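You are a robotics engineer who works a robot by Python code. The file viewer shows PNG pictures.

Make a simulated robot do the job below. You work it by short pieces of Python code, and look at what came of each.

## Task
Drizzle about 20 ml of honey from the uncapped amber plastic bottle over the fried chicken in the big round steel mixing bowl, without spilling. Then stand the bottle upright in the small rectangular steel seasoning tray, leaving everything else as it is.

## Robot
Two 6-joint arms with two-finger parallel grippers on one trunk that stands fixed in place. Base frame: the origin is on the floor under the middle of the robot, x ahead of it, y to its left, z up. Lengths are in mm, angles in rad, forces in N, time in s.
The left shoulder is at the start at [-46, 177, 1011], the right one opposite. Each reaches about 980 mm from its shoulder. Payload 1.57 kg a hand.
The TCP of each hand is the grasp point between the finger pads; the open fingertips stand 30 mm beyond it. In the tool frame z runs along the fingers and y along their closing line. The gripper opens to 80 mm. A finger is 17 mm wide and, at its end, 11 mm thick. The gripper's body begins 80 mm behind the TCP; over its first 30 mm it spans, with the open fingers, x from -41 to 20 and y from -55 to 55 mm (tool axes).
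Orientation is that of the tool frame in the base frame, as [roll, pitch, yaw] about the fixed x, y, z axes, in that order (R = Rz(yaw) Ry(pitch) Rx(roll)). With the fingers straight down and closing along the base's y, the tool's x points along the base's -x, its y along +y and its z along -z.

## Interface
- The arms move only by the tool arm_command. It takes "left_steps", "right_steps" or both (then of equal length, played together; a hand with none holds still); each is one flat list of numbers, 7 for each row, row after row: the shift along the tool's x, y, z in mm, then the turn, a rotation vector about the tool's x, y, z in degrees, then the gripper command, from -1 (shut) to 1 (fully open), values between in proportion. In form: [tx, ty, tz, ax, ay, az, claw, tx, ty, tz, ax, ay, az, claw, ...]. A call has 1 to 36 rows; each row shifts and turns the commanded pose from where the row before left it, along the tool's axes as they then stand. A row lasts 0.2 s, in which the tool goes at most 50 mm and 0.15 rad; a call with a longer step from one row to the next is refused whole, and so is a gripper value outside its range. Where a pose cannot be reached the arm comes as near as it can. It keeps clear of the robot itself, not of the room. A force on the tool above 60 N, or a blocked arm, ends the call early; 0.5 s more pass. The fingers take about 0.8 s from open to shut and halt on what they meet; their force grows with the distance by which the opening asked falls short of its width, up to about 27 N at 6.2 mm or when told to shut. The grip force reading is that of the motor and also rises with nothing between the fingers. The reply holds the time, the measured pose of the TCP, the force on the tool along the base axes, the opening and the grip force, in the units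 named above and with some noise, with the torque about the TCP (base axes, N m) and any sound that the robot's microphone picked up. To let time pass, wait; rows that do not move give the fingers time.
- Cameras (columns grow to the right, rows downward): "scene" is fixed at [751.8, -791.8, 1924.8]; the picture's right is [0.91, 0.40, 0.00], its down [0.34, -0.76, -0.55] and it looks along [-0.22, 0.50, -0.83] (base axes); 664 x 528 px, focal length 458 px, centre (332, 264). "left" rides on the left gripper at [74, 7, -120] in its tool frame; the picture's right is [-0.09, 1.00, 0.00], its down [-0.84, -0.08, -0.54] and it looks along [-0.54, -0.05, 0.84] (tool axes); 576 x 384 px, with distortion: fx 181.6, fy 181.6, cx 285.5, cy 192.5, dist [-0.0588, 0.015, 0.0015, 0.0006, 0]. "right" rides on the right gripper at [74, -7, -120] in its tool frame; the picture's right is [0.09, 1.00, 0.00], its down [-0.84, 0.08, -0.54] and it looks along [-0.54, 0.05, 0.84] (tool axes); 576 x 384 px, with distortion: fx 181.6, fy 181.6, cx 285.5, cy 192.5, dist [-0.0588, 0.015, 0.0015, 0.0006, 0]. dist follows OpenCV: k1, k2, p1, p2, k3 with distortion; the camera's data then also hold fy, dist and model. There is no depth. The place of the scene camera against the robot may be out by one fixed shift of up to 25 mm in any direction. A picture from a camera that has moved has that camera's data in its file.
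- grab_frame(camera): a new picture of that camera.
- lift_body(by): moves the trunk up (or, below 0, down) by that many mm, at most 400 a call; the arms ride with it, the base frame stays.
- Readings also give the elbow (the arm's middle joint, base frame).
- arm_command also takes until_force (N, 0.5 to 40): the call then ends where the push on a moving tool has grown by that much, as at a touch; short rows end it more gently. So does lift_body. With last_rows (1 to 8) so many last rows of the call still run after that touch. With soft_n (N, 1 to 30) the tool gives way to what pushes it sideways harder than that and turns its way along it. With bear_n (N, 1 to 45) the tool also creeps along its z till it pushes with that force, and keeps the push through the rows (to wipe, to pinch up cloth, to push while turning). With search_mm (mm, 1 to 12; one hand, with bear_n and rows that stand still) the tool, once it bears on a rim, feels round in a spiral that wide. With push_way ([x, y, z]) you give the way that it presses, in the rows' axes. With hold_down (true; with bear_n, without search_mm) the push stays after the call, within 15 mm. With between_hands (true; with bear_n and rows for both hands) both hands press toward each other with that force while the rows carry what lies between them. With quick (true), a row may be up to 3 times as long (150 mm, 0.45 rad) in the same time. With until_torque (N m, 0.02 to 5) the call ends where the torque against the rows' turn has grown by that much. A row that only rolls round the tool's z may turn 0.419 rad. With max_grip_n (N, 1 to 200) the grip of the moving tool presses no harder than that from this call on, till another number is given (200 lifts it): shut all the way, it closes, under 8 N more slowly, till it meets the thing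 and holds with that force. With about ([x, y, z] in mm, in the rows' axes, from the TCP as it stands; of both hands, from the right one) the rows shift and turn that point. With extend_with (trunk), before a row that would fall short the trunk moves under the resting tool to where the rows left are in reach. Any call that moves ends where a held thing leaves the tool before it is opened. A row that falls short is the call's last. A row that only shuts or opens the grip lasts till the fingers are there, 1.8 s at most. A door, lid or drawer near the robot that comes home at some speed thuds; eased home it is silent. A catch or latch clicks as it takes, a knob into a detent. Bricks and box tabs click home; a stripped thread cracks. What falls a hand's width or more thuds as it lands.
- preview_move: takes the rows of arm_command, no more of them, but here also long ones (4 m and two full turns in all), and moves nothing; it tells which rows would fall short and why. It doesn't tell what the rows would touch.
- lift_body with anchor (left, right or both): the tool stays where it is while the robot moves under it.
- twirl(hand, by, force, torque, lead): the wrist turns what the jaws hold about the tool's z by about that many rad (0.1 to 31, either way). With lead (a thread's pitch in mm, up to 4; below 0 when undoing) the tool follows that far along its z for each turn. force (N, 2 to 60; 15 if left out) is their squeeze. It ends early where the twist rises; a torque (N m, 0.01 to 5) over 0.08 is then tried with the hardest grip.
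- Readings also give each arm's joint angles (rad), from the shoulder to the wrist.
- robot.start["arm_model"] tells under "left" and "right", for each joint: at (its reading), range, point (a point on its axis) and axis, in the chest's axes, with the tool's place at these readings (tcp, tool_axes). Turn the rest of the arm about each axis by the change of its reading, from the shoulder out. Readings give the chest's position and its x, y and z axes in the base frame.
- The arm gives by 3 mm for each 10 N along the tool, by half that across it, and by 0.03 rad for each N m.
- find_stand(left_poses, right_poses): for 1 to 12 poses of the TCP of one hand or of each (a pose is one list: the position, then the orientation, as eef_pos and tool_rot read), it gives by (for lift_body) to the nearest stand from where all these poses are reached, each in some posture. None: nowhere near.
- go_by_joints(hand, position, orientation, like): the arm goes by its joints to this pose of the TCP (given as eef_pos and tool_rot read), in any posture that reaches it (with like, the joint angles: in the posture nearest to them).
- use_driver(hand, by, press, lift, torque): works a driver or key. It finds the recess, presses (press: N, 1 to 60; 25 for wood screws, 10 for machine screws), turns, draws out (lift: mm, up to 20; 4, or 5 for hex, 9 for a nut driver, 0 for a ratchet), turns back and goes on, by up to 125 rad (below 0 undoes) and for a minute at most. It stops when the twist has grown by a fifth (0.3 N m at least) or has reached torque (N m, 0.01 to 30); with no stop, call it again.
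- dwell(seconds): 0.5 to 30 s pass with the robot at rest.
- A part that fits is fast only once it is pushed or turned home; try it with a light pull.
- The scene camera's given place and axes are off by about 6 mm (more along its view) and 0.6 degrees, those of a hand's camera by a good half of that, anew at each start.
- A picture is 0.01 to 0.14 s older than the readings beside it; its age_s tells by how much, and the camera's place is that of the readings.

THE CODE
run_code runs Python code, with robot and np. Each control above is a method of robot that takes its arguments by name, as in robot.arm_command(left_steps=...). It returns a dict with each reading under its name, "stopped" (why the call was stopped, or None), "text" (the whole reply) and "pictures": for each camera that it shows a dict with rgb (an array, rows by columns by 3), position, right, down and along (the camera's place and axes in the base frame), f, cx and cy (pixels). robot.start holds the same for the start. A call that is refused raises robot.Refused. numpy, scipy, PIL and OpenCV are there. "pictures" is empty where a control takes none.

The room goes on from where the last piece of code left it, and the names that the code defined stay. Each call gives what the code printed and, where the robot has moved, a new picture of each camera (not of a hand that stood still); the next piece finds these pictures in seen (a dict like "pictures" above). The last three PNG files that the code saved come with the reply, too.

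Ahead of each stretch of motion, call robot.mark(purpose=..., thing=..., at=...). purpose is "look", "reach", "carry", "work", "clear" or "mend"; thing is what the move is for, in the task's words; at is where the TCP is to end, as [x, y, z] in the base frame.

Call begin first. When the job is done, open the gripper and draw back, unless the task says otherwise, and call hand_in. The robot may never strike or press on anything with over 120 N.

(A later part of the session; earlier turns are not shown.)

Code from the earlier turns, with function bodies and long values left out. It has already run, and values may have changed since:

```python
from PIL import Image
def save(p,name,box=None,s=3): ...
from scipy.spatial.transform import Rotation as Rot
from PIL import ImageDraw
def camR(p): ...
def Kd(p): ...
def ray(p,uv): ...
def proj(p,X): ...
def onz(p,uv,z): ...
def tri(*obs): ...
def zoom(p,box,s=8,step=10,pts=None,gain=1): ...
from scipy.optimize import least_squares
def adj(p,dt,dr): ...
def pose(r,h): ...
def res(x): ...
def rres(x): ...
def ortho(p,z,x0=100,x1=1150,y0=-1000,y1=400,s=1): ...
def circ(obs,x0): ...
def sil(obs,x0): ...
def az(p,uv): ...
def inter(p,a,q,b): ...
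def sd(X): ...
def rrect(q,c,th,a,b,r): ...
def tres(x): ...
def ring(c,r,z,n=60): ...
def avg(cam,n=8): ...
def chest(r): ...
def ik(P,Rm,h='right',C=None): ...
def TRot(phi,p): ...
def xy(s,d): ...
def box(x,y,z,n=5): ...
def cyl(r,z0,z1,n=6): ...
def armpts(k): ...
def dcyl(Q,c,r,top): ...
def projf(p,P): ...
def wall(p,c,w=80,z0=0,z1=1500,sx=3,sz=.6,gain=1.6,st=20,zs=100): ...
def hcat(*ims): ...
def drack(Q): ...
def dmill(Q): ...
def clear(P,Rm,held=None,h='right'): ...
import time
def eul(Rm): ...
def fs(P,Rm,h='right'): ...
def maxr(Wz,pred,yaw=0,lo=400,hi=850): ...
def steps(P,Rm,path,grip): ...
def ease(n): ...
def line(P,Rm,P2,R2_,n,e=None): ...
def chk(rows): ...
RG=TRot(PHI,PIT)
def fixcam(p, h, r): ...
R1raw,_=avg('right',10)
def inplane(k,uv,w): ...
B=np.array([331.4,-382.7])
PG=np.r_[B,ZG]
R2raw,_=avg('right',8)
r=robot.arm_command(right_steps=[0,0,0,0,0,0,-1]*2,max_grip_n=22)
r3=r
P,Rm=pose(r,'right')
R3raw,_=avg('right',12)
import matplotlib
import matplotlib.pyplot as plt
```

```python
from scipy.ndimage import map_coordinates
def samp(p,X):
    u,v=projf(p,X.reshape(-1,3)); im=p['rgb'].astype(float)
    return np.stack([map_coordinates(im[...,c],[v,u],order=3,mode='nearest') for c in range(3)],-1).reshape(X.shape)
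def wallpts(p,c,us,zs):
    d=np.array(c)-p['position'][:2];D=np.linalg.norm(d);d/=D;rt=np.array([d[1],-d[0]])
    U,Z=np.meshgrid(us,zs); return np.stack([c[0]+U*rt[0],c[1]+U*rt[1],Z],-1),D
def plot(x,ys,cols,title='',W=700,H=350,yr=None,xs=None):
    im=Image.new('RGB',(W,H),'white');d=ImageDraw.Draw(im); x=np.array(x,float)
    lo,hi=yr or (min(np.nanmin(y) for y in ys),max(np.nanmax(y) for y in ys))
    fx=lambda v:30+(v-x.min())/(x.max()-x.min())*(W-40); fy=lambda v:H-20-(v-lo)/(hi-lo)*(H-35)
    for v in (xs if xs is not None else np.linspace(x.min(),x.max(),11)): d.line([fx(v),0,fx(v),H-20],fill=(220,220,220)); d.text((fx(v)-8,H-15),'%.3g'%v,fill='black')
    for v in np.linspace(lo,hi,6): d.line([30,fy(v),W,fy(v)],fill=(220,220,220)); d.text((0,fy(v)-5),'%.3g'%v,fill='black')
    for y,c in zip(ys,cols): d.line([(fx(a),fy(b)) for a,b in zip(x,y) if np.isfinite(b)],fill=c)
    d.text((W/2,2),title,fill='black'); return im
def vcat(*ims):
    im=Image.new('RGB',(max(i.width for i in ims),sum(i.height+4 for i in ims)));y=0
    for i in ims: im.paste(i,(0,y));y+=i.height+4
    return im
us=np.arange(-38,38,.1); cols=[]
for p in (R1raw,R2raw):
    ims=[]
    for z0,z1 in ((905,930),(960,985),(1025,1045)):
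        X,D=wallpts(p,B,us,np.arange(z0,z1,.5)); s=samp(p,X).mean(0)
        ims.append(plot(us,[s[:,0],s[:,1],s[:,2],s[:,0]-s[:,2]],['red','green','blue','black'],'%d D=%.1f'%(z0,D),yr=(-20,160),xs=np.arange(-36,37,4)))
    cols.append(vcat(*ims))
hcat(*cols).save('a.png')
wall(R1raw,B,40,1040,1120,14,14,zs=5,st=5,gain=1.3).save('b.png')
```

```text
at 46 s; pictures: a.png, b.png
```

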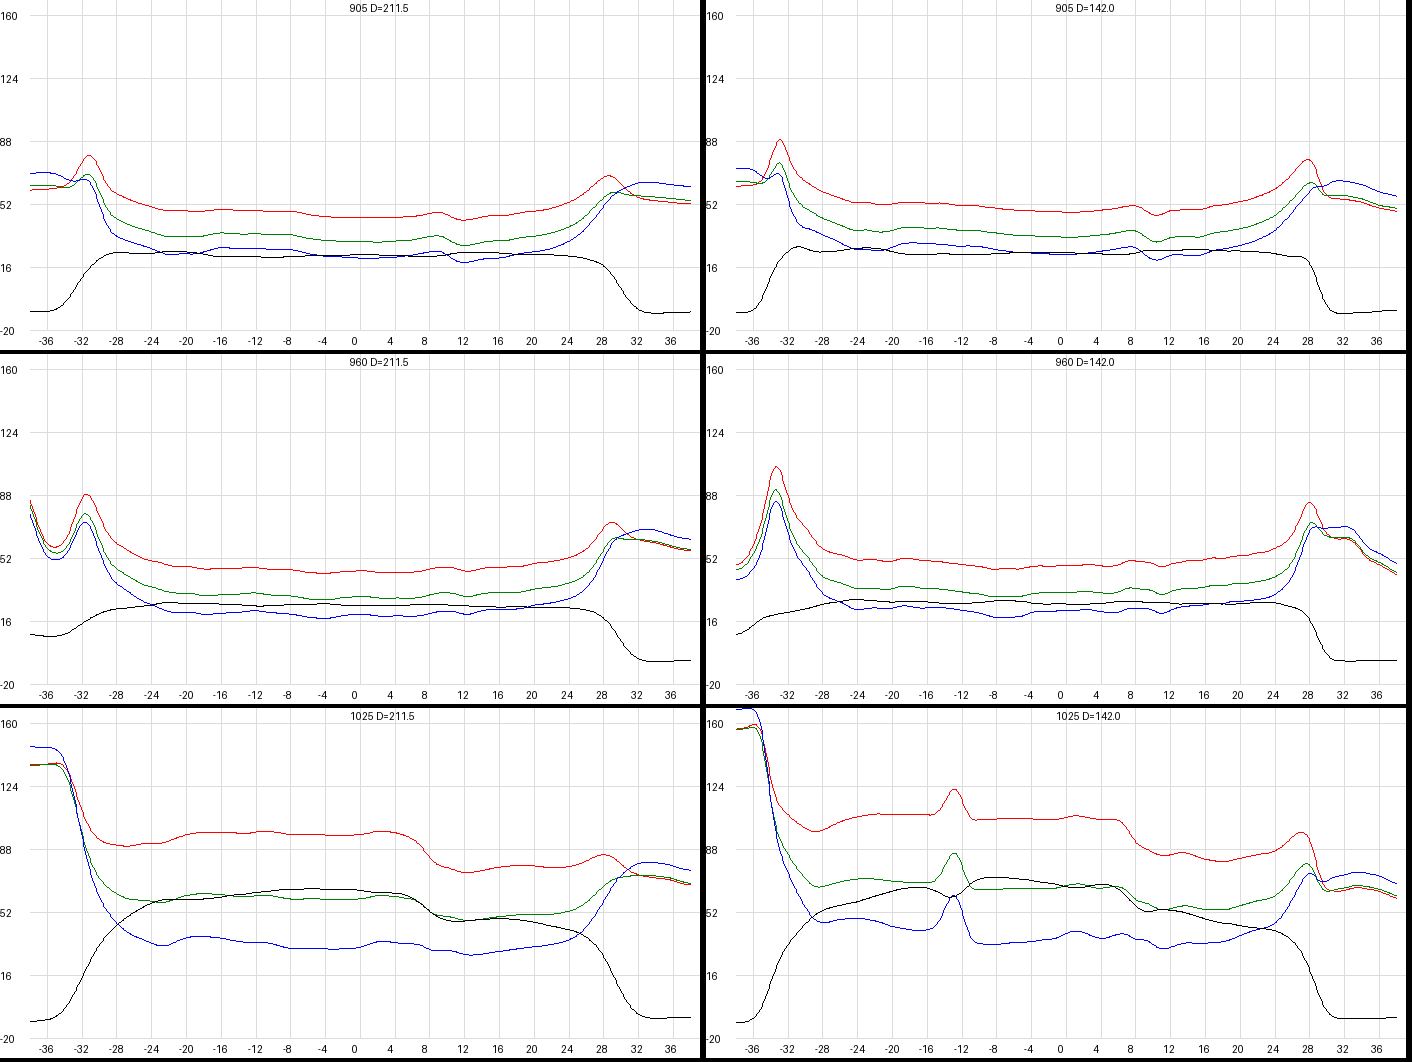

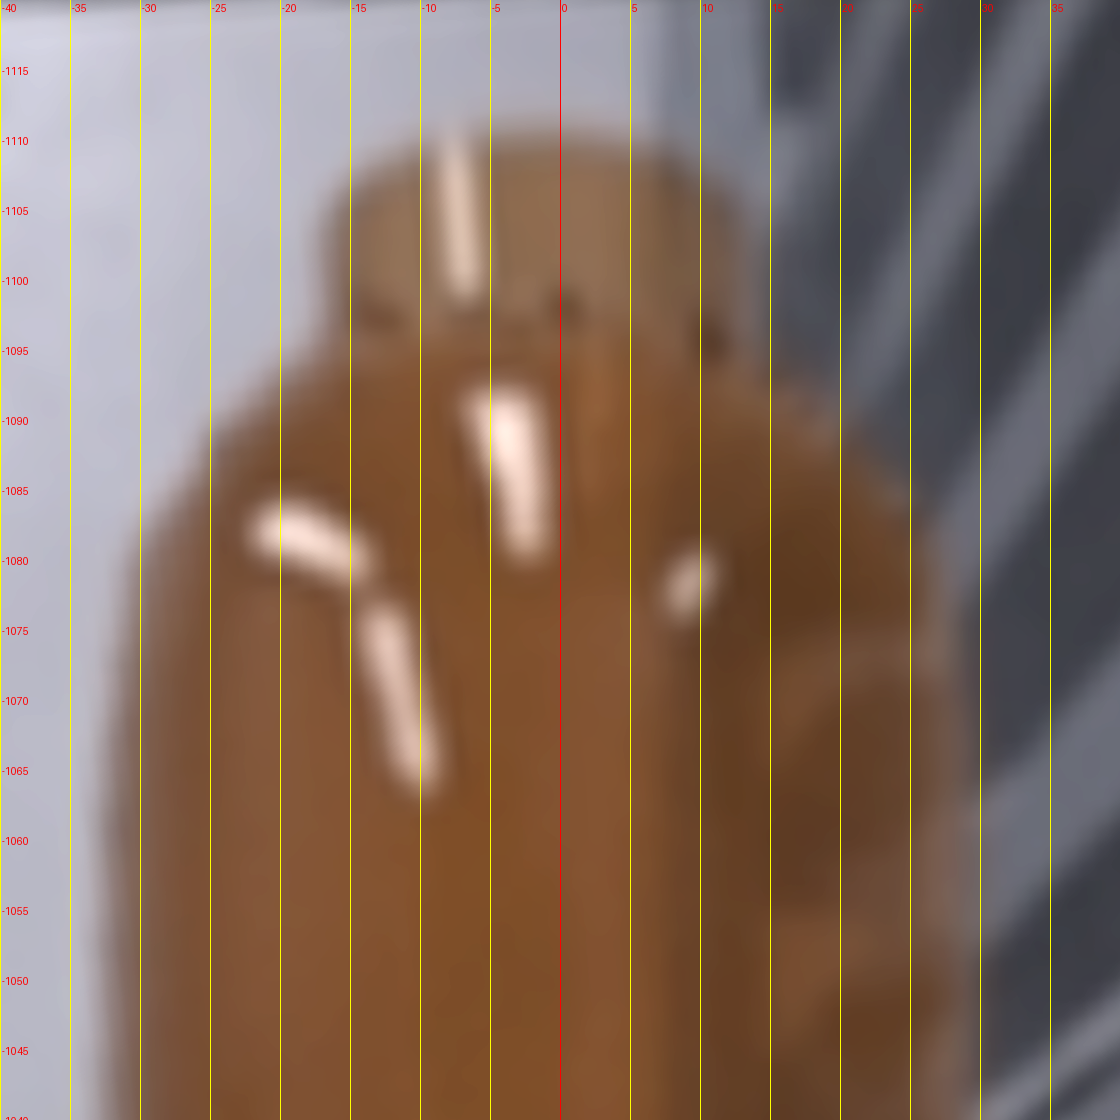

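```python
# shoulder fit from the silhouette
RO=30.8; Z0=900.5
def outer(z,z1,z2,pw,Rn=14.3):
    t=np.clip((z-z1)/(z2-z1),0,1); return Rn+(RO-Rn)*(1-t**2)**pw
silp=[(30.4,1065),(30,1072),(28.5,1080),(25.7,1085),(21.7,1090),(16,1095)]
def sres(x):
    zz=np.arange(1040,1100,.25); rr=outer(zz-Z0,*x); a=np.linspace(-np.pi/2,np.pi/2,181); D=211.5; cz=R1raw['position'][2]
    lat=rr[:,None]*np.sin(a); dep=D-rr[:,None]*np.cos(a); U=lat*D/dep; Zw=cz+(zz[:,None]-cz)*D/dep
    return [ (U*np.exp(-np.maximum(z-Zw,0))).max()-u for u,z in silp]
o=least_squares(sres,[160,190,.8],diff_step=1e-2); print(o.x,o.fun); SH=o.x
zz=np.arange(2.25,202,.5); RI=outer(zz,*SH)-1.0
print([(z,round(float(outer(z,*SH)),1)) for z in range(155,200,5)])
def vol(nz,c):
    # liquid where n.p<c, n=(sin,0,cos) in bottle frame
    nx=np.sqrt(max(1-nz*nz,1e-12)); t=np.clip((c-nz*zz)/nx/RI,-1,1)
    return (RI**2*(np.pi/2+np.arcsin(t)+t*np.sqrt(1-t*t))).sum()*.5/1000
V0=vol(1,996.85-Z0); print('V0',V0,'full',vol(1,300))
for th in range(76,90): 
    t=np.radians(th); print(th,round(vol(np.cos(t),202*np.cos(t)-RI[-1]*np.sin(t)),1),end=' | ')
# bottle in the tool frame
P3,R3=pose(r3,'right'); Bw=np.r_[P3[:2]+3.5*np.array([np.cos(np.radians(-54.5)),np.sin(np.radians(-54.5))]),Z0]
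RB0=Rot.from_euler('z',-54.5,degrees=True).as_matrix()
tB=R3.T@(Bw-P3); RtB=R3.T@RB0
BOT=np.vstack([ring((0,0),float(outer(z,*SH)),z,25) for z in np.r_[np.arange(0,202,12),202]]); HELD=tB+BOT@RtB.T
def RBot(phi,th,dl=0): return (Rot.from_euler('z',phi,degrees=True)*Rot.from_euler('x',-th,degrees=True)*Rot.from_euler('z',dl,degrees=True)).as_matrix()
def tool(Rb): return Rb@RtB.T
LIP=np.array([0,13.8,202.])
def lipw(P,Rm): return P+Rm@(tB+RtB@LIP)
def pourpose(lxy,z,th,phi=20,dl=-4):
    Rm=tool(RBot(phi,th,dl)); off=Rm@(tB+RtB@LIP); return np.r_[np.array(lxy)-off[:2],z],Rm
Pq,Rq=pourpose((812,88),1110,83); print('\n',Pq,lipw(Pq,Rq),Pq+Rq@np.array([71.9,-9.5,-120]),clear(Pq,Rq,HELD),ik(Pq,Rq)['W'])
```

```text
code30:5: RuntimeWarning: divide by zero encountered in power
  t=np.clip((z-z1)/(z2-z1),0,1); return Rn+(RO-Rn)*(1-t**2)**pw
code30:9: RuntimeWarning: invalid value encountered in multiply
  lat=rr[:,None]*np.sin(a); dep=D-rr[:,None]*np.cos(a); U=lat*D/dep; Zw=cz+(zz[:,None]-cz)*D/dep
code30:9: RuntimeWarning: invalid value encountered in divide
  lat=rr[:,None]*np.sin(a); dep=D-rr[:,None]*np.cos(a); U=lat*D/dep; Zw=cz+(zz[:,None]-cz)*D/dep
[162.16 190.47   0.59] [ 0.72  0.43 -0.34 -0.01  0.31 -0.16]
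[(155, 30.8), (160, 30.8), (165, 30.7), (170, 30.0), (175, 28.7), (180, 26.5), (185, 23.2), (190, 16.5), (195, 14.3)]
V0 263.6417643388717 full 513.9964915713169
76 376.9 | 77 363.8 | 78 348.5 | 79 331.2 | 80 312.6 | 81 293.3 | 82 273.3 | 83 253.0 | 84 232.5 | 85 211.8 | 86 191.3 | 87 171.0 | 88 151.0 | 89 131.5 | 
 [ 845.89  -18.13 1110.  ] [ 812.     88.   1110.05] [ 723.25  -86.01 1106.4 ] {'q': array([-0.25,  0.87,  1.71, -2.06,  0.32]), 'rackA': 156, 'rackH': 506, 'mill': 324, 'can': 346, 'bowl': 21, 'plate': 79, 'low': 1049} [ 626.13   -9.71 1104.23]
at 46 s; pictures: none, as the robot has not moved
```

```python
from scipy.interpolate import CubicSpline, PchipInterpolator
def armpts(k):
    o=[]; up=np.cross(k['e'],k['n'])
    for a,b,w,hh in((k['sh'],k['el'],50,45),(k['el'],k['f'],40,35),(k['f'],k['W'],48,45)):
        u=(b-a)/np.linalg.norm(b-a); v=np.cross(u,k['n'])
        for t in np.linspace(0,1,25):
            for i in(-1,1):
                for j in(-1,1): o.append(a+(b-a)*t+i*w*k['n']+j*hh*v)
    for a in np.linspace(0,6.28,24):
        for i in(-1,1): o.append(k['el']+i*52*k['n']+46*(np.cos(a)*k['e']+np.sin(a)*up))
    for h in np.linspace(-270,68,15):
        for a in np.linspace(0,6.28,9): o.append(k['el']+(-63+9*np.cos(a))*k['n']+(6+9*np.sin(a))*k['e']+h*up)
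    return np.array(o)
def drack(Q):
    S_=(Q[:,0]+Q[:,1])/2**.5; D_=(Q[:,0]-Q[:,1])/2**.5
    def bx(s,d): return (np.hypot(np.maximum(s,0),np.maximum(d,0))+np.minimum(np.maximum(s,d),0))
    return min(bx(S_+151,362-D_).min(),bx(S_+137,np.abs(D_-378)-12).min())
P,Rm=pose(r3,'right')
PU=np.array([815,-10,1143.])
way=np.array([P,P+[1,3,45],[410,-300,1112],[620,-145,1146],PU])
tt=np.r_[0,np.cumsum(np.linalg.norm(np.diff(way,axis=0),axis=1))]; tt/=tt[-1]
sp=PchipInterpolator(tt,way); n=24
carry=[(sp(t),tool(RBot(-54.5+74.5*np.clip((t-.04)/.96,0,1),0))) for t in ease(n)]
for a,b in carry[::3]+carry[-1:]: print(a,clear(a,b,HELD))
rs=steps(P,Rm,carry,-1); print(chk(rs))
Pq,Rq=pourpose((812,88),1111,77,dl=-5)
roll=[]
for t in ease(18):
    th=77*t; roll.append((np.r_[PU[:2]+(Pq[:2]-PU[:2])*t,np.interp(th,[0,25,45,60,77],[1143,1145,1135,1122,1111])],tool(RBot(20,th,-5*t))))
for a,b in roll[::3]+roll[-1:]: print(a,lipw(a,b),clear(a,b,HELD))
print(robot.preview_move(right_steps=steps(P,Rm,carry[1::2]+roll+[pourpose((837,88),1111,86,dl=-5),pourpose((812,63),1111,88,dl=-5)],-1))['text'])
pv=robot.preview_move(right_steps=rs)['text'];print(pv)
if pv=='every row is in reach' and chk(rs)[1]<50:
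    robot.mark(purpose='carry',thing='uncapped amber plastic bottle',at=PU.tolist())
    r=robot.arm_command(right_steps=rs); r4=r; print(r['text'])
```

```text
[ 330.71 -378.78  995.8 ] {'q': array([ 0.14, -0.16,  2.43, -1.15,  0.83]), 'rackA': 101, 'rackH': 61, 'mill': 210, 'can': 271, 'bowl': 484, 'plate': 154, 'low': 904}
[ 332.09 -375.08 1040.85] {'q': array([ 0.15, -0.36,  2.17, -1.13,  0.77]), 'rackA': 99, 'rackH': 65, 'mill': 213, 'can': 272, 'bowl': 485, 'plate': 162, 'low': 949}
[ 381.67 -325.59 1098.49] {'q': array([ 0.05, -0.43,  1.92, -1.12,  0.71]), 'rackA': 122, 'rackH': 116, 'mill': 192, 'can': 260, 'bowl': 424, 'plate': 110, 'low': 1007}
[ 466.7  -254.51 1127.84] {'q': array([-0.07, -0.28,  1.86, -1.08,  0.61]), 'rackA': 147, 'rackH': 188, 'mill': 164, 'can': 233, 'bowl': 317, 'plate': 61, 'low': 1036}
[ 570.79 -179.74 1143.93] {'q': array([-0.12, -0.04,  1.82, -0.93,  0.44]), 'rackA': 158, 'rackH': 241, 'mill': 183, 'can': 230, 'bowl': 203, 'plate': 77, 'low': 1052}
[ 669.98 -109.59 1145.95] {'q': array([-0.14,  0.22,  1.75, -0.53,  0.3 ]), 'rackA': 138, 'rackH': 315, 'mill': 254, 'can': 289, 'bowl': 90, 'plate': 79, 'low': 1054}
[ 751.92  -52.77 1145.06] {'q': array([-0.15,  0.47,  1.62,  0.12,  0.26]), 'rackA': 132, 'rackH': 393, 'mill': 283, 'can': 329, 'bowl': 24, 'plate': 124, 'low': 1054}
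[ 803.89  -17.47 1143.48] {'q': array([-0.15,  0.68,  1.48,  0.51,  0.3 ]), 'rackA': 143, 'rackH': 451, 'mill': 277, 'can': 333, 'bowl': 22, 'plate': 134, 'low': 1052}
[ 815.  -10. 1143.] {'q': array([-0.15,  0.74,  1.44,  0.57,  0.31]), 'rackA': 148, 'rackH': 462, 'mill': 277, 'can': 332, 'bowl': 22, 'plate': 138, 'low': 1052}
(24, np.float64(43.6), np.float64(0.084))
[ 815.27  -10.07 1143.05] [ 813.4     5.34 1253.38] {'q': array([-0.15,  0.74,  1.44,  0.56,  0.31]), 'rackA': 148, 'rackH': 463, 'mill': 277, 'can': 333, 'bowl': 21, 'plate': 138, 'low': 1051}
[ 818.84  -10.96 1143.78] [ 811.26   20.56 1250.37] {'q': array([-0.17,  0.74,  1.44,  0.3 ,  0.26]), 'rackA': 153, 'rackH': 469, 'mill': 288, 'can': 343, 'bowl': 18, 'plate': 142, 'low': 1048}
[ 825.23  -12.56 1144.56] [ 808.19   45.67 1238.01] {'q': array([-0.21,  0.75,  1.46, -0.33,  0.21]), 'rackA': 162, 'rackH': 478, 'mill': 309, 'can': 353, 'bowl': 19, 'plate': 141, 'low': 1049}
[ 832.75  -14.44 1135.05] [ 806.73   69.33 1203.74] {'q': array([-0.24,  0.77,  1.54, -1.1 ,  0.23]), 'rackA': 167, 'rackH': 489, 'mill': 324, 'can': 349, 'bowl': 26, 'plate': 132, 'low': 1049}
[ 839.71  -16.18 1120.4 ] [ 808.25   83.3  1159.47] {'q': array([-0.25,  0.82,  1.63, -1.64,  0.28]), 'rackA': 170, 'rackH': 499, 'mill': 323, 'can': 346, 'bowl': 37, 'plate': 117, 'low': 1051}
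[ 844.41  -17.36 1112.71] [ 811.14   87.63 1129.54] {'q': array([-0.25,  0.86,  1.68, -1.93,  0.31]), 'rackA': 170, 'rackH': 505, 'mill': 324, 'can': 346, 'bowl': 26, 'plate': 91, 'low': 1056}
[ 845.45  -17.62 1111.  ] [ 812.     88.   1122.76] {'q': array([-0.25,  0.87,  1.7 , -1.99,  0.32]), 'rackA': 170, 'rackH': 506, 'mill': 324, 'can': 346, 'bowl': 23, 'plate': 85, 'low': 1053}
every row is in reach
every row is in reach
time_s: 51.4
left_eef_pos: [691.4, 224.4, 1158.8]
left_tool_rot: [3.141, 0.838, 2.304]
left_contact_force: [0.7, 0.7, -0.1]
left_ft_torque: [0.01, 0.01, 0.01]
left_grip_width: 80.1
left_gripper_force: 0.1
left_joint angles: [0.283, 0.651, 0.0, 1.251, 0.855, 1.157, -1.351]
left_elbow: [184.2, 235.0, 1257.3]
right_eef_pos: [816.3, -13.4, 1143.4]
right_tool_rot: [3.137, 1.191, -2.805]
right_contact_force: [-0.5, 0.0, -3.5]
right_ft_torque: [0.0, 0.0, -0.02]
right_grip_width: 60.0
right_gripper_force: 21.8
right_joint angles: [-0.148, 0.733, 0.0, 1.436, 0.581, 0.316, -0.648]
right_elbow: [210.2, -143.3, 1234.3]
right joints allow a turn about the tool's z of: [3.665, -2.269]
trunk travel left (down, up): [-291.0, 36.0]
chest position: [-75.9, 0.1, 1014.6]
chest axes: [[0.9921, 0.0, -0.1255], [0.0, 1.0, 0.0], [0.1255, 0.0, 0.9921]]
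at 51 s; pictures: scene, right
```

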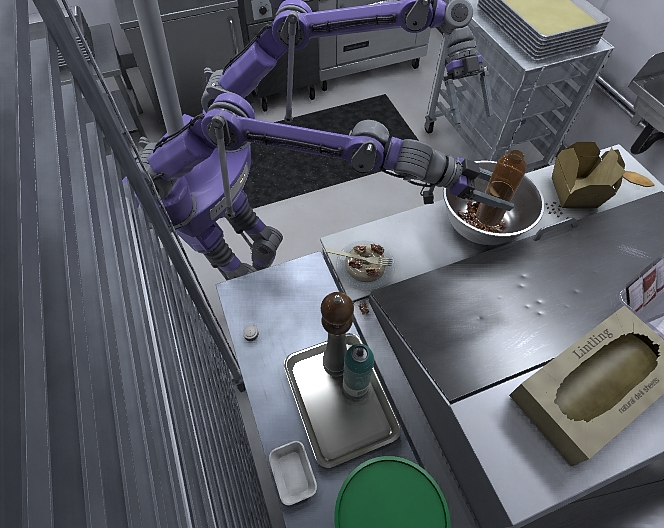

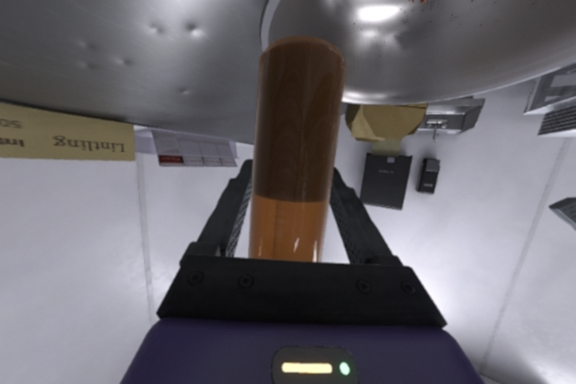

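```python
w0=robot.dwell(seconds=25); print(w0['right_mean force'],w0['right_eef_pos'])
R4raw,_=avg('right',12); L4,_=avg('left',6)
# bottle frame in the raw camera frame
d=P3[:2]-R3raw['position'][:2]; d/=np.linalg.norm(d); rt=np.array([d[1],-d[0]])
Bc=np.r_[R3raw['position'][:2]+142.2*d-1.25*142.2/138.6*rt,Z0]
cT=camR(R3raw)@(Bc-R3raw['position']); cR=camR(R3raw)@RB0
def inB(p):
    q=dict(p); q['position']=-cR.T@cT; q['right'],q['down'],q['along']=cR
    return q, cR.T@camR(p)@np.array([0,0,1.])
from scipy.ndimage import gaussian_filter1d as g1
def edge(x,y,sig):
    g=g1(y,sig,order=1,mode='nearest'); i=int(np.argmax(g)); w=int(sig*3); a,b=max(i-w,0),min(i+w+1,len(x)); gg=np.maximum(g[a:b]-.3*g[i],0)
    return (x[a:b]*gg).sum()/gg.sum(), g[i]
RIN=29.8
def level_up(p):
    q,n=inB(p); zs=np.arange(70,115,.1); cs=[]
    for b in np.radians(np.arange(-40,41,4)):
        X=np.c_[np.full(len(zs),-RIN*np.cos(b)),np.full(len(zs),RIN*np.sin(b)),zs]; s=samp(q,X)
        z,_=edge(zs,s[:,0]-s[:,2],6); cs.append(n@np.array([X[0,0],X[0,1],z])/n[2])
    return np.median(cs),np.std(cs),np.degrees(n[:2])
def sides(p):
    q,n=inB(p); o=[]
    for z in(20,50,140):
        ys=np.arange(-40,40,.1); Y,Z=np.meshgrid(ys,np.arange(z-6,z+6,.5)); s=samp(q,np.stack([0*Y,Y,Z],-1)).mean(0); y=(s[:,0]-s[:,2])/(s.sum(1)+30)
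        a=edge(ys[:200],y[:200],6)[0]; b=-edge(-ys[::-1][:200],y[::-1][:200],6)[0]; o.append(((a+b)/2,b-a))
    zs=np.arange(-25,10,.1); Y,Z=np.meshgrid(np.arange(-8,8,.5),zs); s=samp(q,np.stack([0*Y-29,Y,Z],-1)).mean(1)
    return np.round(o,2).tolist(), round(edge(zs,(s[:,0]-s[:,2])/(s.sum(1)+30),6)[0],2)
for p in(R3raw,R4raw): print(level_up(p),sides(p))
LV0=level_up(R4raw)[0]; V0=vol(1,LV0); print(LV0,V0,inB(R4raw)[0]['position'])
zoom(L4,(130,40,430,290),4,step=20,gain=1.2).save('a.png')
```

```text
[0.03, -0.02, -4.0] [816.0, -13.5, 1143.6]
(np.float64(96.91660379732608), np.float64(0.09735790991981921), array([ 0., -0.])) ([[0.18, 63.48], [-0.76, 61.2], [-0.24, 62.42]], np.float64(1.28))
(np.float64(96.72806638338884), np.float64(0.05151103872328292), array([-0.01,  0.24])) ([[-0.22, 62.54], [0.03, 62.65], [-2.84, 53.59]], np.float64(0.49))
96.72806638338884 263.6417643388717 [-141.84  -10.01   69.59]
at 76 s; pictures: scene, a.png
```

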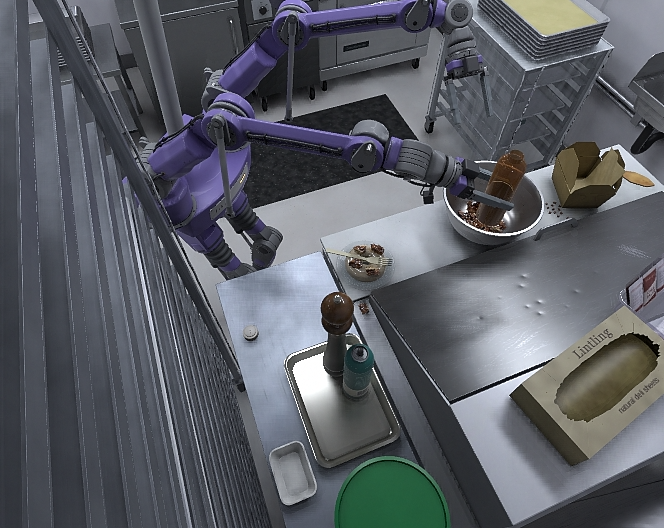

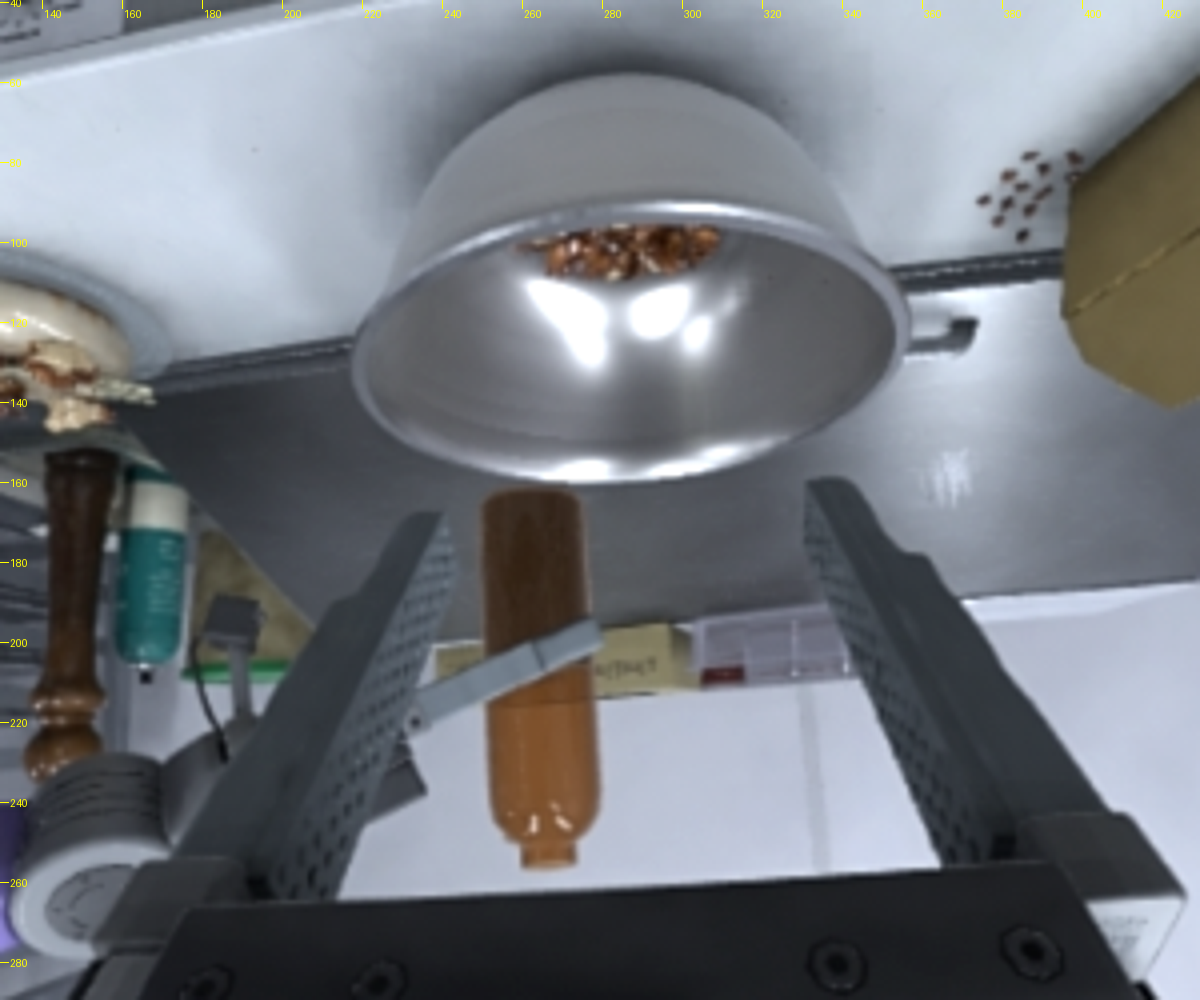

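```python
P,Rm=pose(w0,'right')
Pq,Rq=pourpose((812,88),1111,76,dl=-5)
roll=[]
for t in ease(20):
    th=76*t; roll.append((np.r_[P[:2]+(Pq[:2]-P[:2])*t,np.interp(th,[0,25,45,60,76],[1143.6,1145,1135,1122,1111])],tool(RBot(20,th,-5*t))))
rs=steps(P,Rm,roll,-1); print(chk(rs))
robot.mark(purpose='work',thing='honey over the fried chicken in the big round steel mixing bowl',at=Pq.tolist())
r=robot.arm_command(right_steps=rs); r5=r; print(r['text'])
def tilt(r):
    P,Rm=pose(r,'right'); Rb=Rm@RtB; return np.degrees(np.arccos(Rb[2,2])),lipw(P,Rm)
print(tilt(r),pose(r,'right')[0]-Pq)
R5,_=avg('right',4); L5,_=avg('left',3)
zoom(R5,(200,20,390,280),4,gain=1.6).save('a.png')
zoom(L5,(180,60,390,240),5,step=20,gain=1.2).save('b.png')
```

```text
(20, np.float64(5.1), np.float64(0.099))
time_s: 80.8
left_eef_pos: [691.3, 224.4, 1158.8]
left_tool_rot: [-3.14, 0.839, 2.307]
left_contact_force: [-0.2, 0.3, 0.1]
left_ft_torque: [-0.02, -0.03, 0.0]
left_grip_width: 80.1
left_gripper_force: 0.1
left_joint angles: [0.283, 0.651, 0.0, 1.251, 0.855, 1.157, -1.351]
left_elbow: [184.2, 235.0, 1257.3]
right_eef_pos: [844.9, -16.8, 1112.6]
right_tool_rot: [-1.574, 0.255, -1.614]
right_contact_force: [0.1, -0.9, -4.4]
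right_ft_torque: [0.05, 0.03, 0.0]
right_grip_width: 60.0
right_gripper_force: 22.3
right_joint angles: [-0.253, 0.857, 0.0, 1.695, -1.974, 0.319, 0.646]
right_elbow: [230.1, -110.6, 1202.6]
right joints allow a turn about the tool's z of: [2.269, -3.665]
trunk travel left (down, up): [-291.0, 36.0]
chest position: [-75.9, 0.1, 1014.6]
chest axes: [[0.9921, 0.0, -0.1254], [0.0, 1.0, 0.0], [0.1254, 0.0, 0.9921]]
(np.float64(76.14308675635114), array([ 811.46,   88.63, 1126.01])) [-0.48  0.61  1.6 ]
at 81 s; pictures: scene, right, a.png, b.png
```

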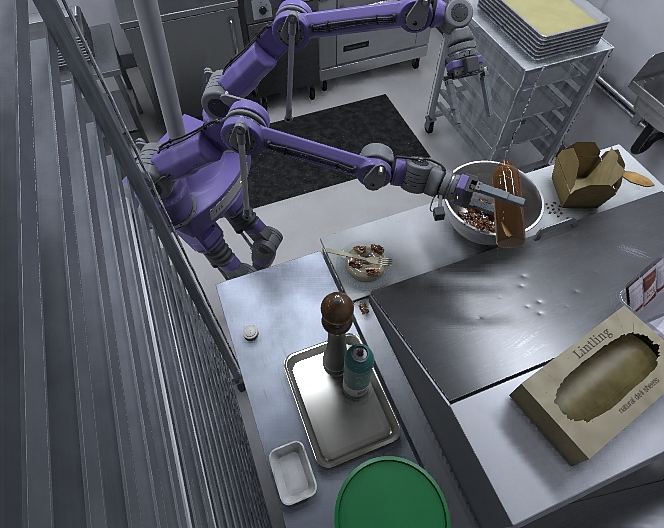

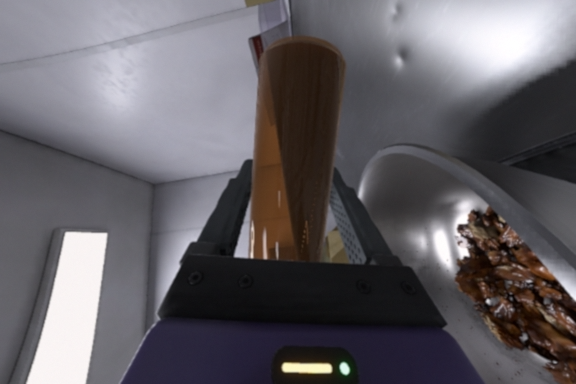

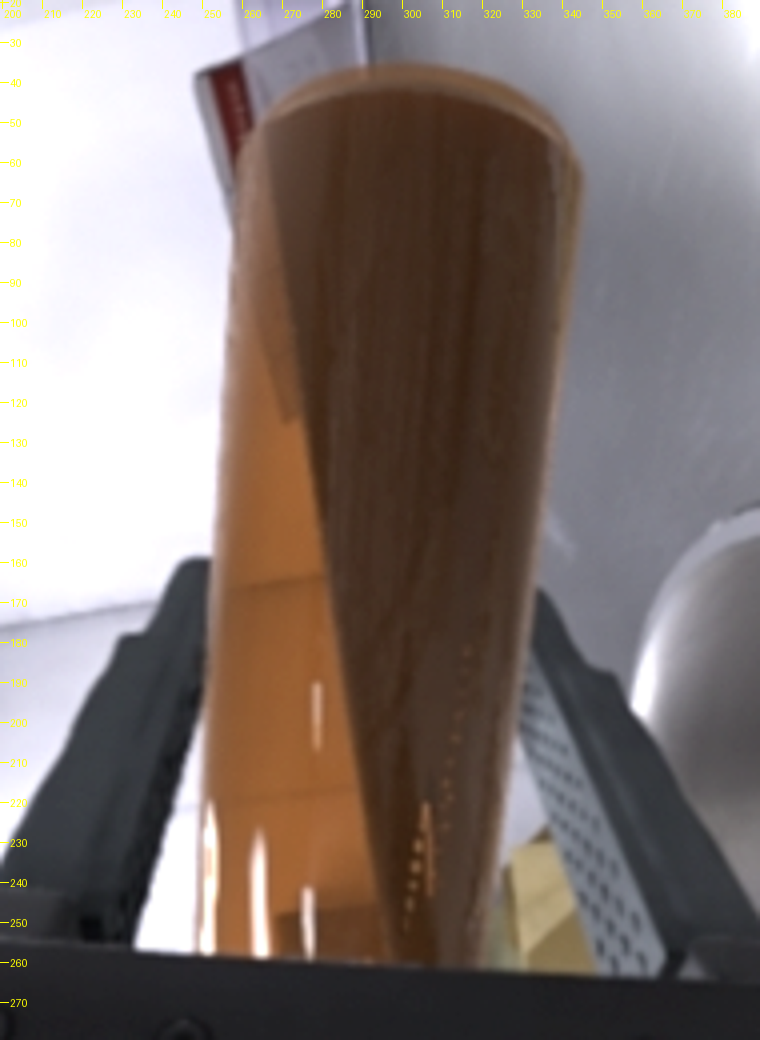

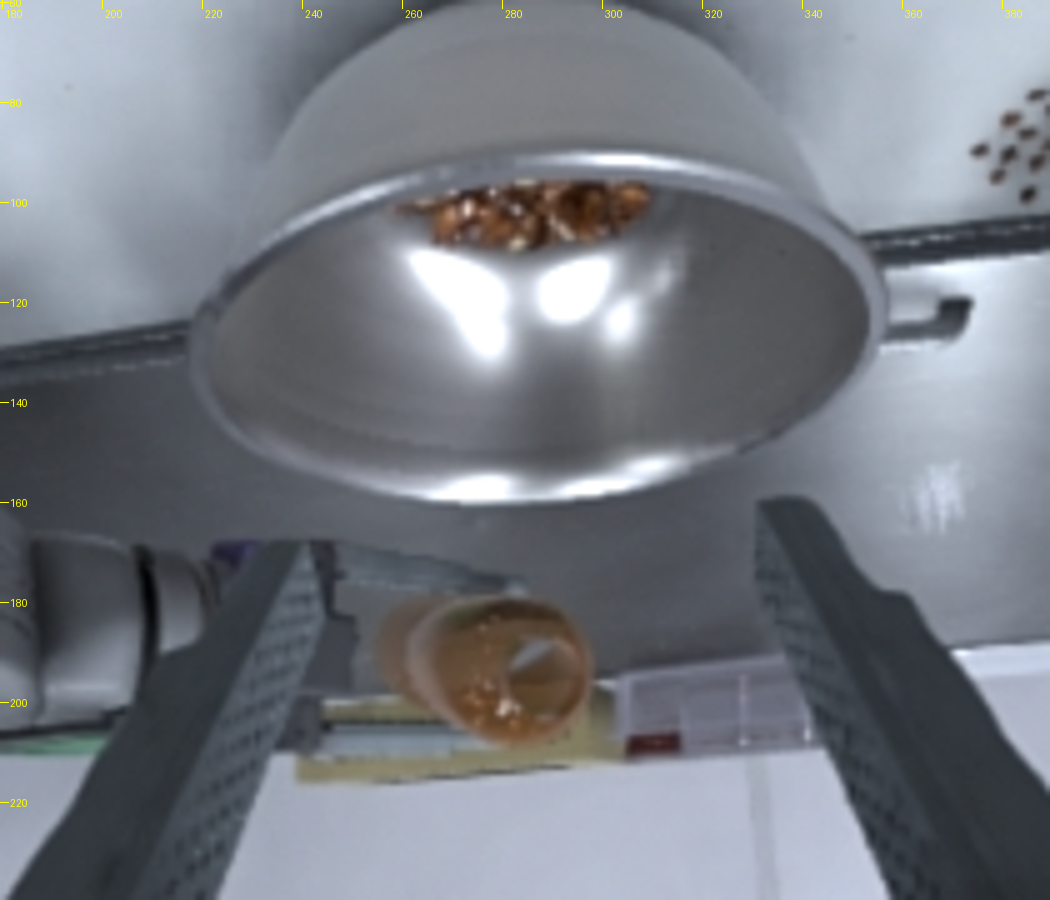

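```python
def level_tilt(p,show=False):
    q,n=inB(p); ys=np.arange(-20,20,.1); pts=[];ws=[]
    for a in np.arange(44,132,2.):
        X=np.stack([np.c_[-np.sqrt(RIN**2-ys**2),ys,np.full(len(ys),a+da)] for da in(-.6,0,.6)]); s=samp(q,X).mean(0)
        y,g=edge(-ys[::-1],(s[:,0]-s[:,2])[::-1],6); y=-y
        pts.append([-np.sqrt(RIN**2-y*y),y,a]); ws.append(g)
    pts=np.array(pts); c=pts@n; m=np.ones(len(c),bool)
    for it in range(4):
        k=np.polyfit(pts[m,2]-95,c[m],1); e=c-np.polyval(k,pts[:,2]-95); m=np.abs(e)<max(3*1.48*np.median(np.abs(e)),.15)
    nz=n[2]-k[0]; c2=k[1]-95*k[0]
    return dict(V=round(vol(nz,c2),1),Vn=round(vol(n[2],k[1]),1),th=round(np.degrees(np.arccos(n[2])),2),ths=round(np.degrees(np.arccos(nz)),2),head=round(c2-(202*nz-RI[-1]*np.sqrt(1-nz*nz)),2),sd=round(e[m].std(),2),n=int(m.sum()),cam=round(q['position']@n-k[1],1))
def fmt(d): return ' '.join('%s=%s'%kv for kv in d.items())
for i in range(4):
    t=time.time(); p=robot.grab_frame(camera='right')['pictures']['right']; t1=time.time(); print(fmt(level_tilt(p)),t1-t,time.time()-t1)
print(fmt(level_tilt(R5)),sides(R5))
ims=[]
for p in(R4raw,R2raw,R1raw):
    lv={id(R4raw):None}
    if p is R4raw:
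        q,_=inB(p); c=(0,0); z=97
    else: q=p;c=B;z=997
    X,D=wallpts(q,c,us,np.arange(z+6,z+10,.5)); a=samp(q,X).mean(0); X,D=wallpts(q,c,us,np.arange(z-7,z-3,.5)); b=samp(q,X).mean(0)
    ims.append(plot(us,[a[:,0],b[:,0],a[:,0]-a[:,2],b[:,0]-b[:,2],a[:,0]-b[:,0]],['red','brown','black','gray','blue'],'D=%.1f'%D,W=1400,yr=(-20,160),xs=np.arange(-36,37,2)))
vcat(*ims).save('a.png')
zoom(R5,(250,30,350,110),14,gain=1.6).save('b.png')
```

```text
V=269.8 Vn=269.8 th=76.25 ths=76.08 head=-11.52 sd=0.09 n=38 cam=-9.8 0.7543487548828125 1.118743658065796
V=269.8 Vn=269.7 th=76.25 ths=76.04 head=-11.6 sd=0.1 n=38 cam=-9.8 0.8156290054321289 1.0920729637145996
V=269.7 Vn=269.6 th=76.25 ths=76.05 head=-11.59 sd=0.1 n=38 cam=-9.8 0.7601816654205322 1.156827449798584
V=269.8 Vn=269.8 th=76.25 ths=76.04 head=-11.59 sd=0.09 n=38 cam=-9.8 0.8022303581237793 1.2095112800598145
V=269.7 Vn=269.6 th=76.25 ths=76.04 head=-11.6 sd=0.09 n=38 cam=-9.8 ([[0.54, 62.49], [0.81, 61.85], [2.47, 57.35]], np.float64(0.61))
at 81 s; pictures: a.png, b.png
```

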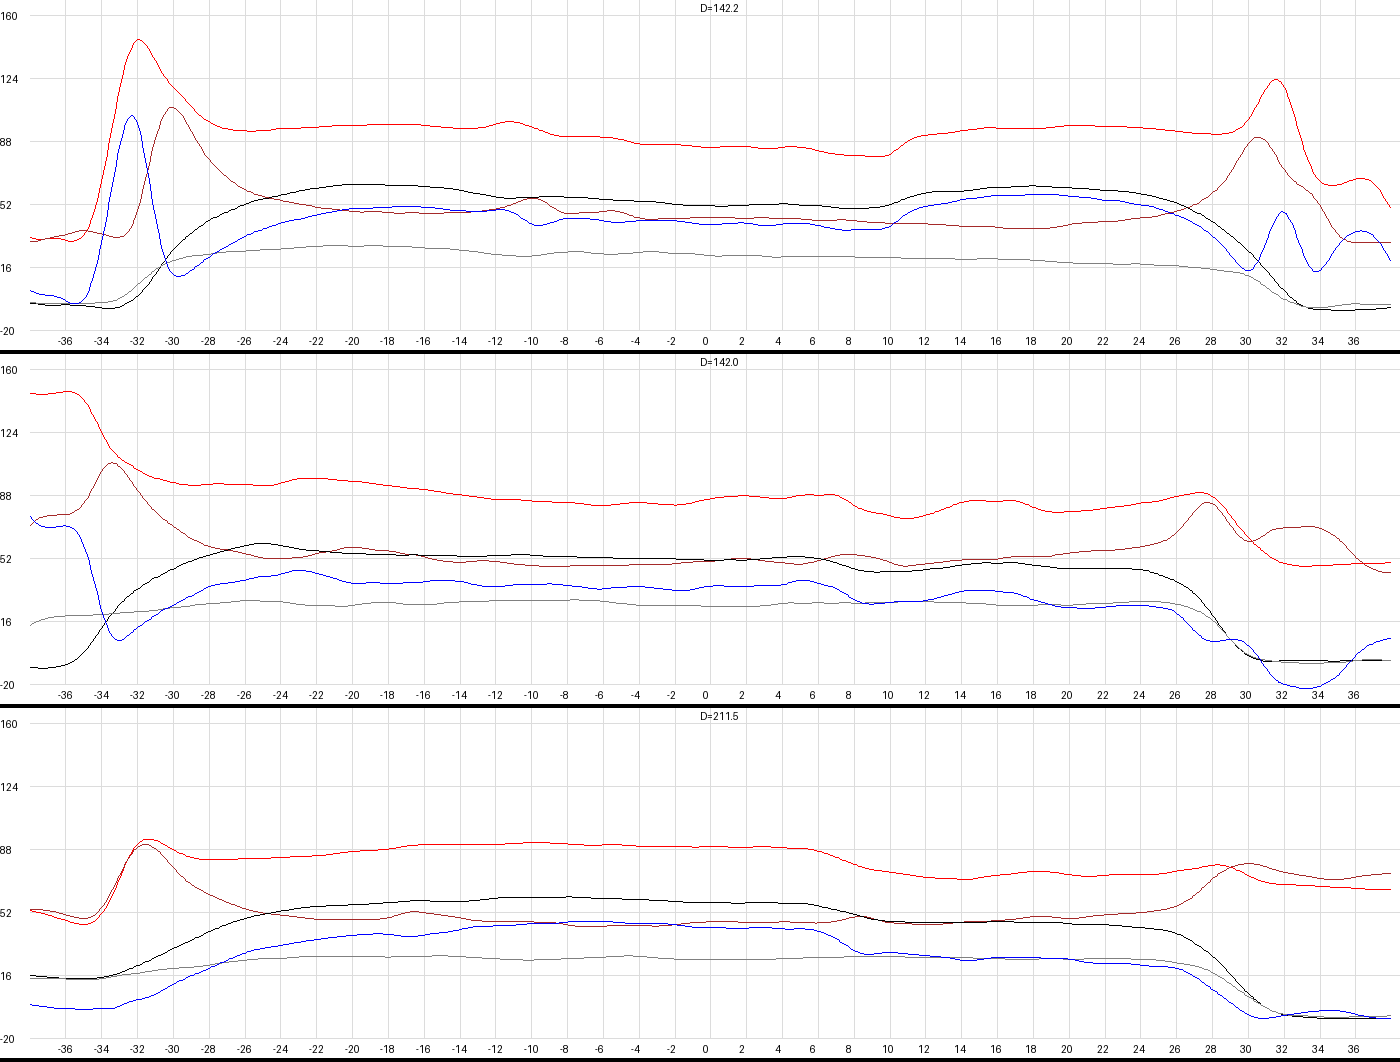

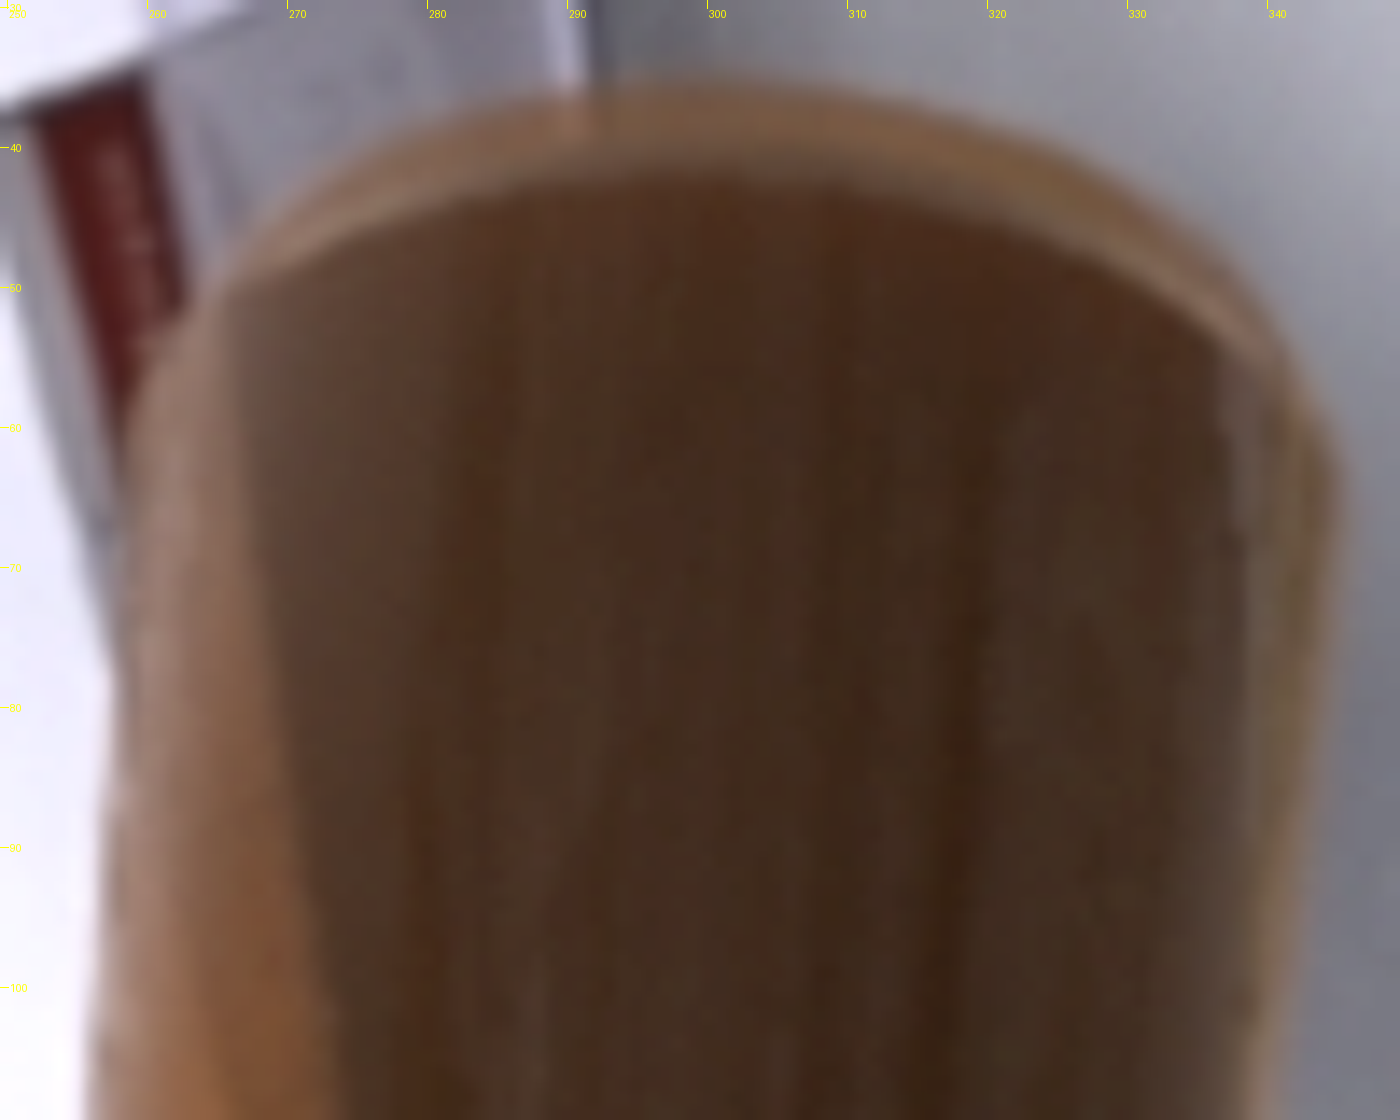

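```python
_ys=np.arange(-20,20,.1); _as=np.arange(44,132,2.)
_q,_=inB(R5); _Y,_A=np.meshgrid(_ys,_as)
_maps=[[m.reshape(_Y.shape) for m in projf(_q,np.stack([-np.sqrt(RIN**2-_Y**2),_Y,_A+da],-1).reshape(-1,3))] for da in(-.6,0,.6)]
def level_tilt(p):
    q,n=inB(p); im=p['rgb'][:,230:370].astype(float); ch=im[...,0]-im[...,2]
    from scipy.ndimage import spline_filter
    cf=spline_filter(ch,3); s=np.mean([map_coordinates(cf,[v,u-230],order=3,prefilter=False,mode='nearest') for u,v in _maps],0)
    pts=[]
    for a,row in zip(_as,s):
        y=-edge(-_ys[::-1],row[::-1],6)[0]; pts.append([-np.sqrt(RIN**2-y*y),y,a])
    pts=np.array(pts); c=pts@n; m=np.ones(len(c),bool)
    for it in range(4):
        k=np.polyfit(pts[m,2]-95,c[m],1); e=c-np.polyval(k,pts[:,2]-95); m=np.abs(e)<max(3*1.48*np.median(np.abs(e)),.15)
    nz=n[2]-k[0]; c2=k[1]-95*k[0]
    return dict(V=round(vol(nz,c2),1),Vn=round(vol(n[2],k[1]),1),th=round(np.degrees(np.arccos(n[2])),2),ths=round(np.degrees(np.arccos(nz)),2),head=round(c2-(202*nz-RI[-1]*np.sqrt(1-nz*nz)),2),sd=round(e[m].std(),2),n=int(m.sum()),cam=round(q['position']@n-k[1],1))
t=time.time(); print(fmt(level_tilt(R5)),time.time()-t)
LOG=[]; last=r5
def look():
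    f=robot.grab_frame(camera='right'); p=f['pictures']['right']; g=level_tilt(p); LOG.append((last['time_s'],g,p)); return g,p
def pour_to(th,lxy=(812,88),n=3,z=1111,e=None):
    global last
    P,Rm=pose(last,'right'); Pq,Rq=pourpose(lxy,z,th,dl=-5)
    last=robot.arm_command(right_steps=steps(P,Rm,line(P,Rm,Pq,Rq,n,e),-1))
    g,p=look(); print('t',last['time_s'],'cmd',th,'lip',tilt(last)[1].round(0),fmt(g),last['stopped']); return g,p
g,p=pour_to(81.5,n=5)
g,p=pour_to(83.5,n=4)
Lp=robot.grab_frame(camera='left')['pictures']['left']
hcat(zoom(p,(230,20,576,384),2,step=40,gain=1.5),zoom(Lp,(230,80,340,220),6,step=20,gain=1.2)).save('a.png')
```

```text
V=269.7 Vn=269.6 th=76.25 ths=76.04 head=-11.6 sd=0.09 n=38 cam=-9.8 0.017342567443847656
t 82.4 cmd 81.5 lip [ 813.   88. 1114.] V=344.4 Vn=338.2 th=81.3 ths=90.66 head=22.34 sd=5.07 n=44 cam=-14.5 None
t 83.6 cmd 83.5 lip [ 810.   86. 1111.] V=346.4 Vn=342.2 th=83.58 ths=92.21 head=25.41 sd=4.69 n=44 cam=-12.3 None
at 84 s; pictures: scene, right, a.png
```

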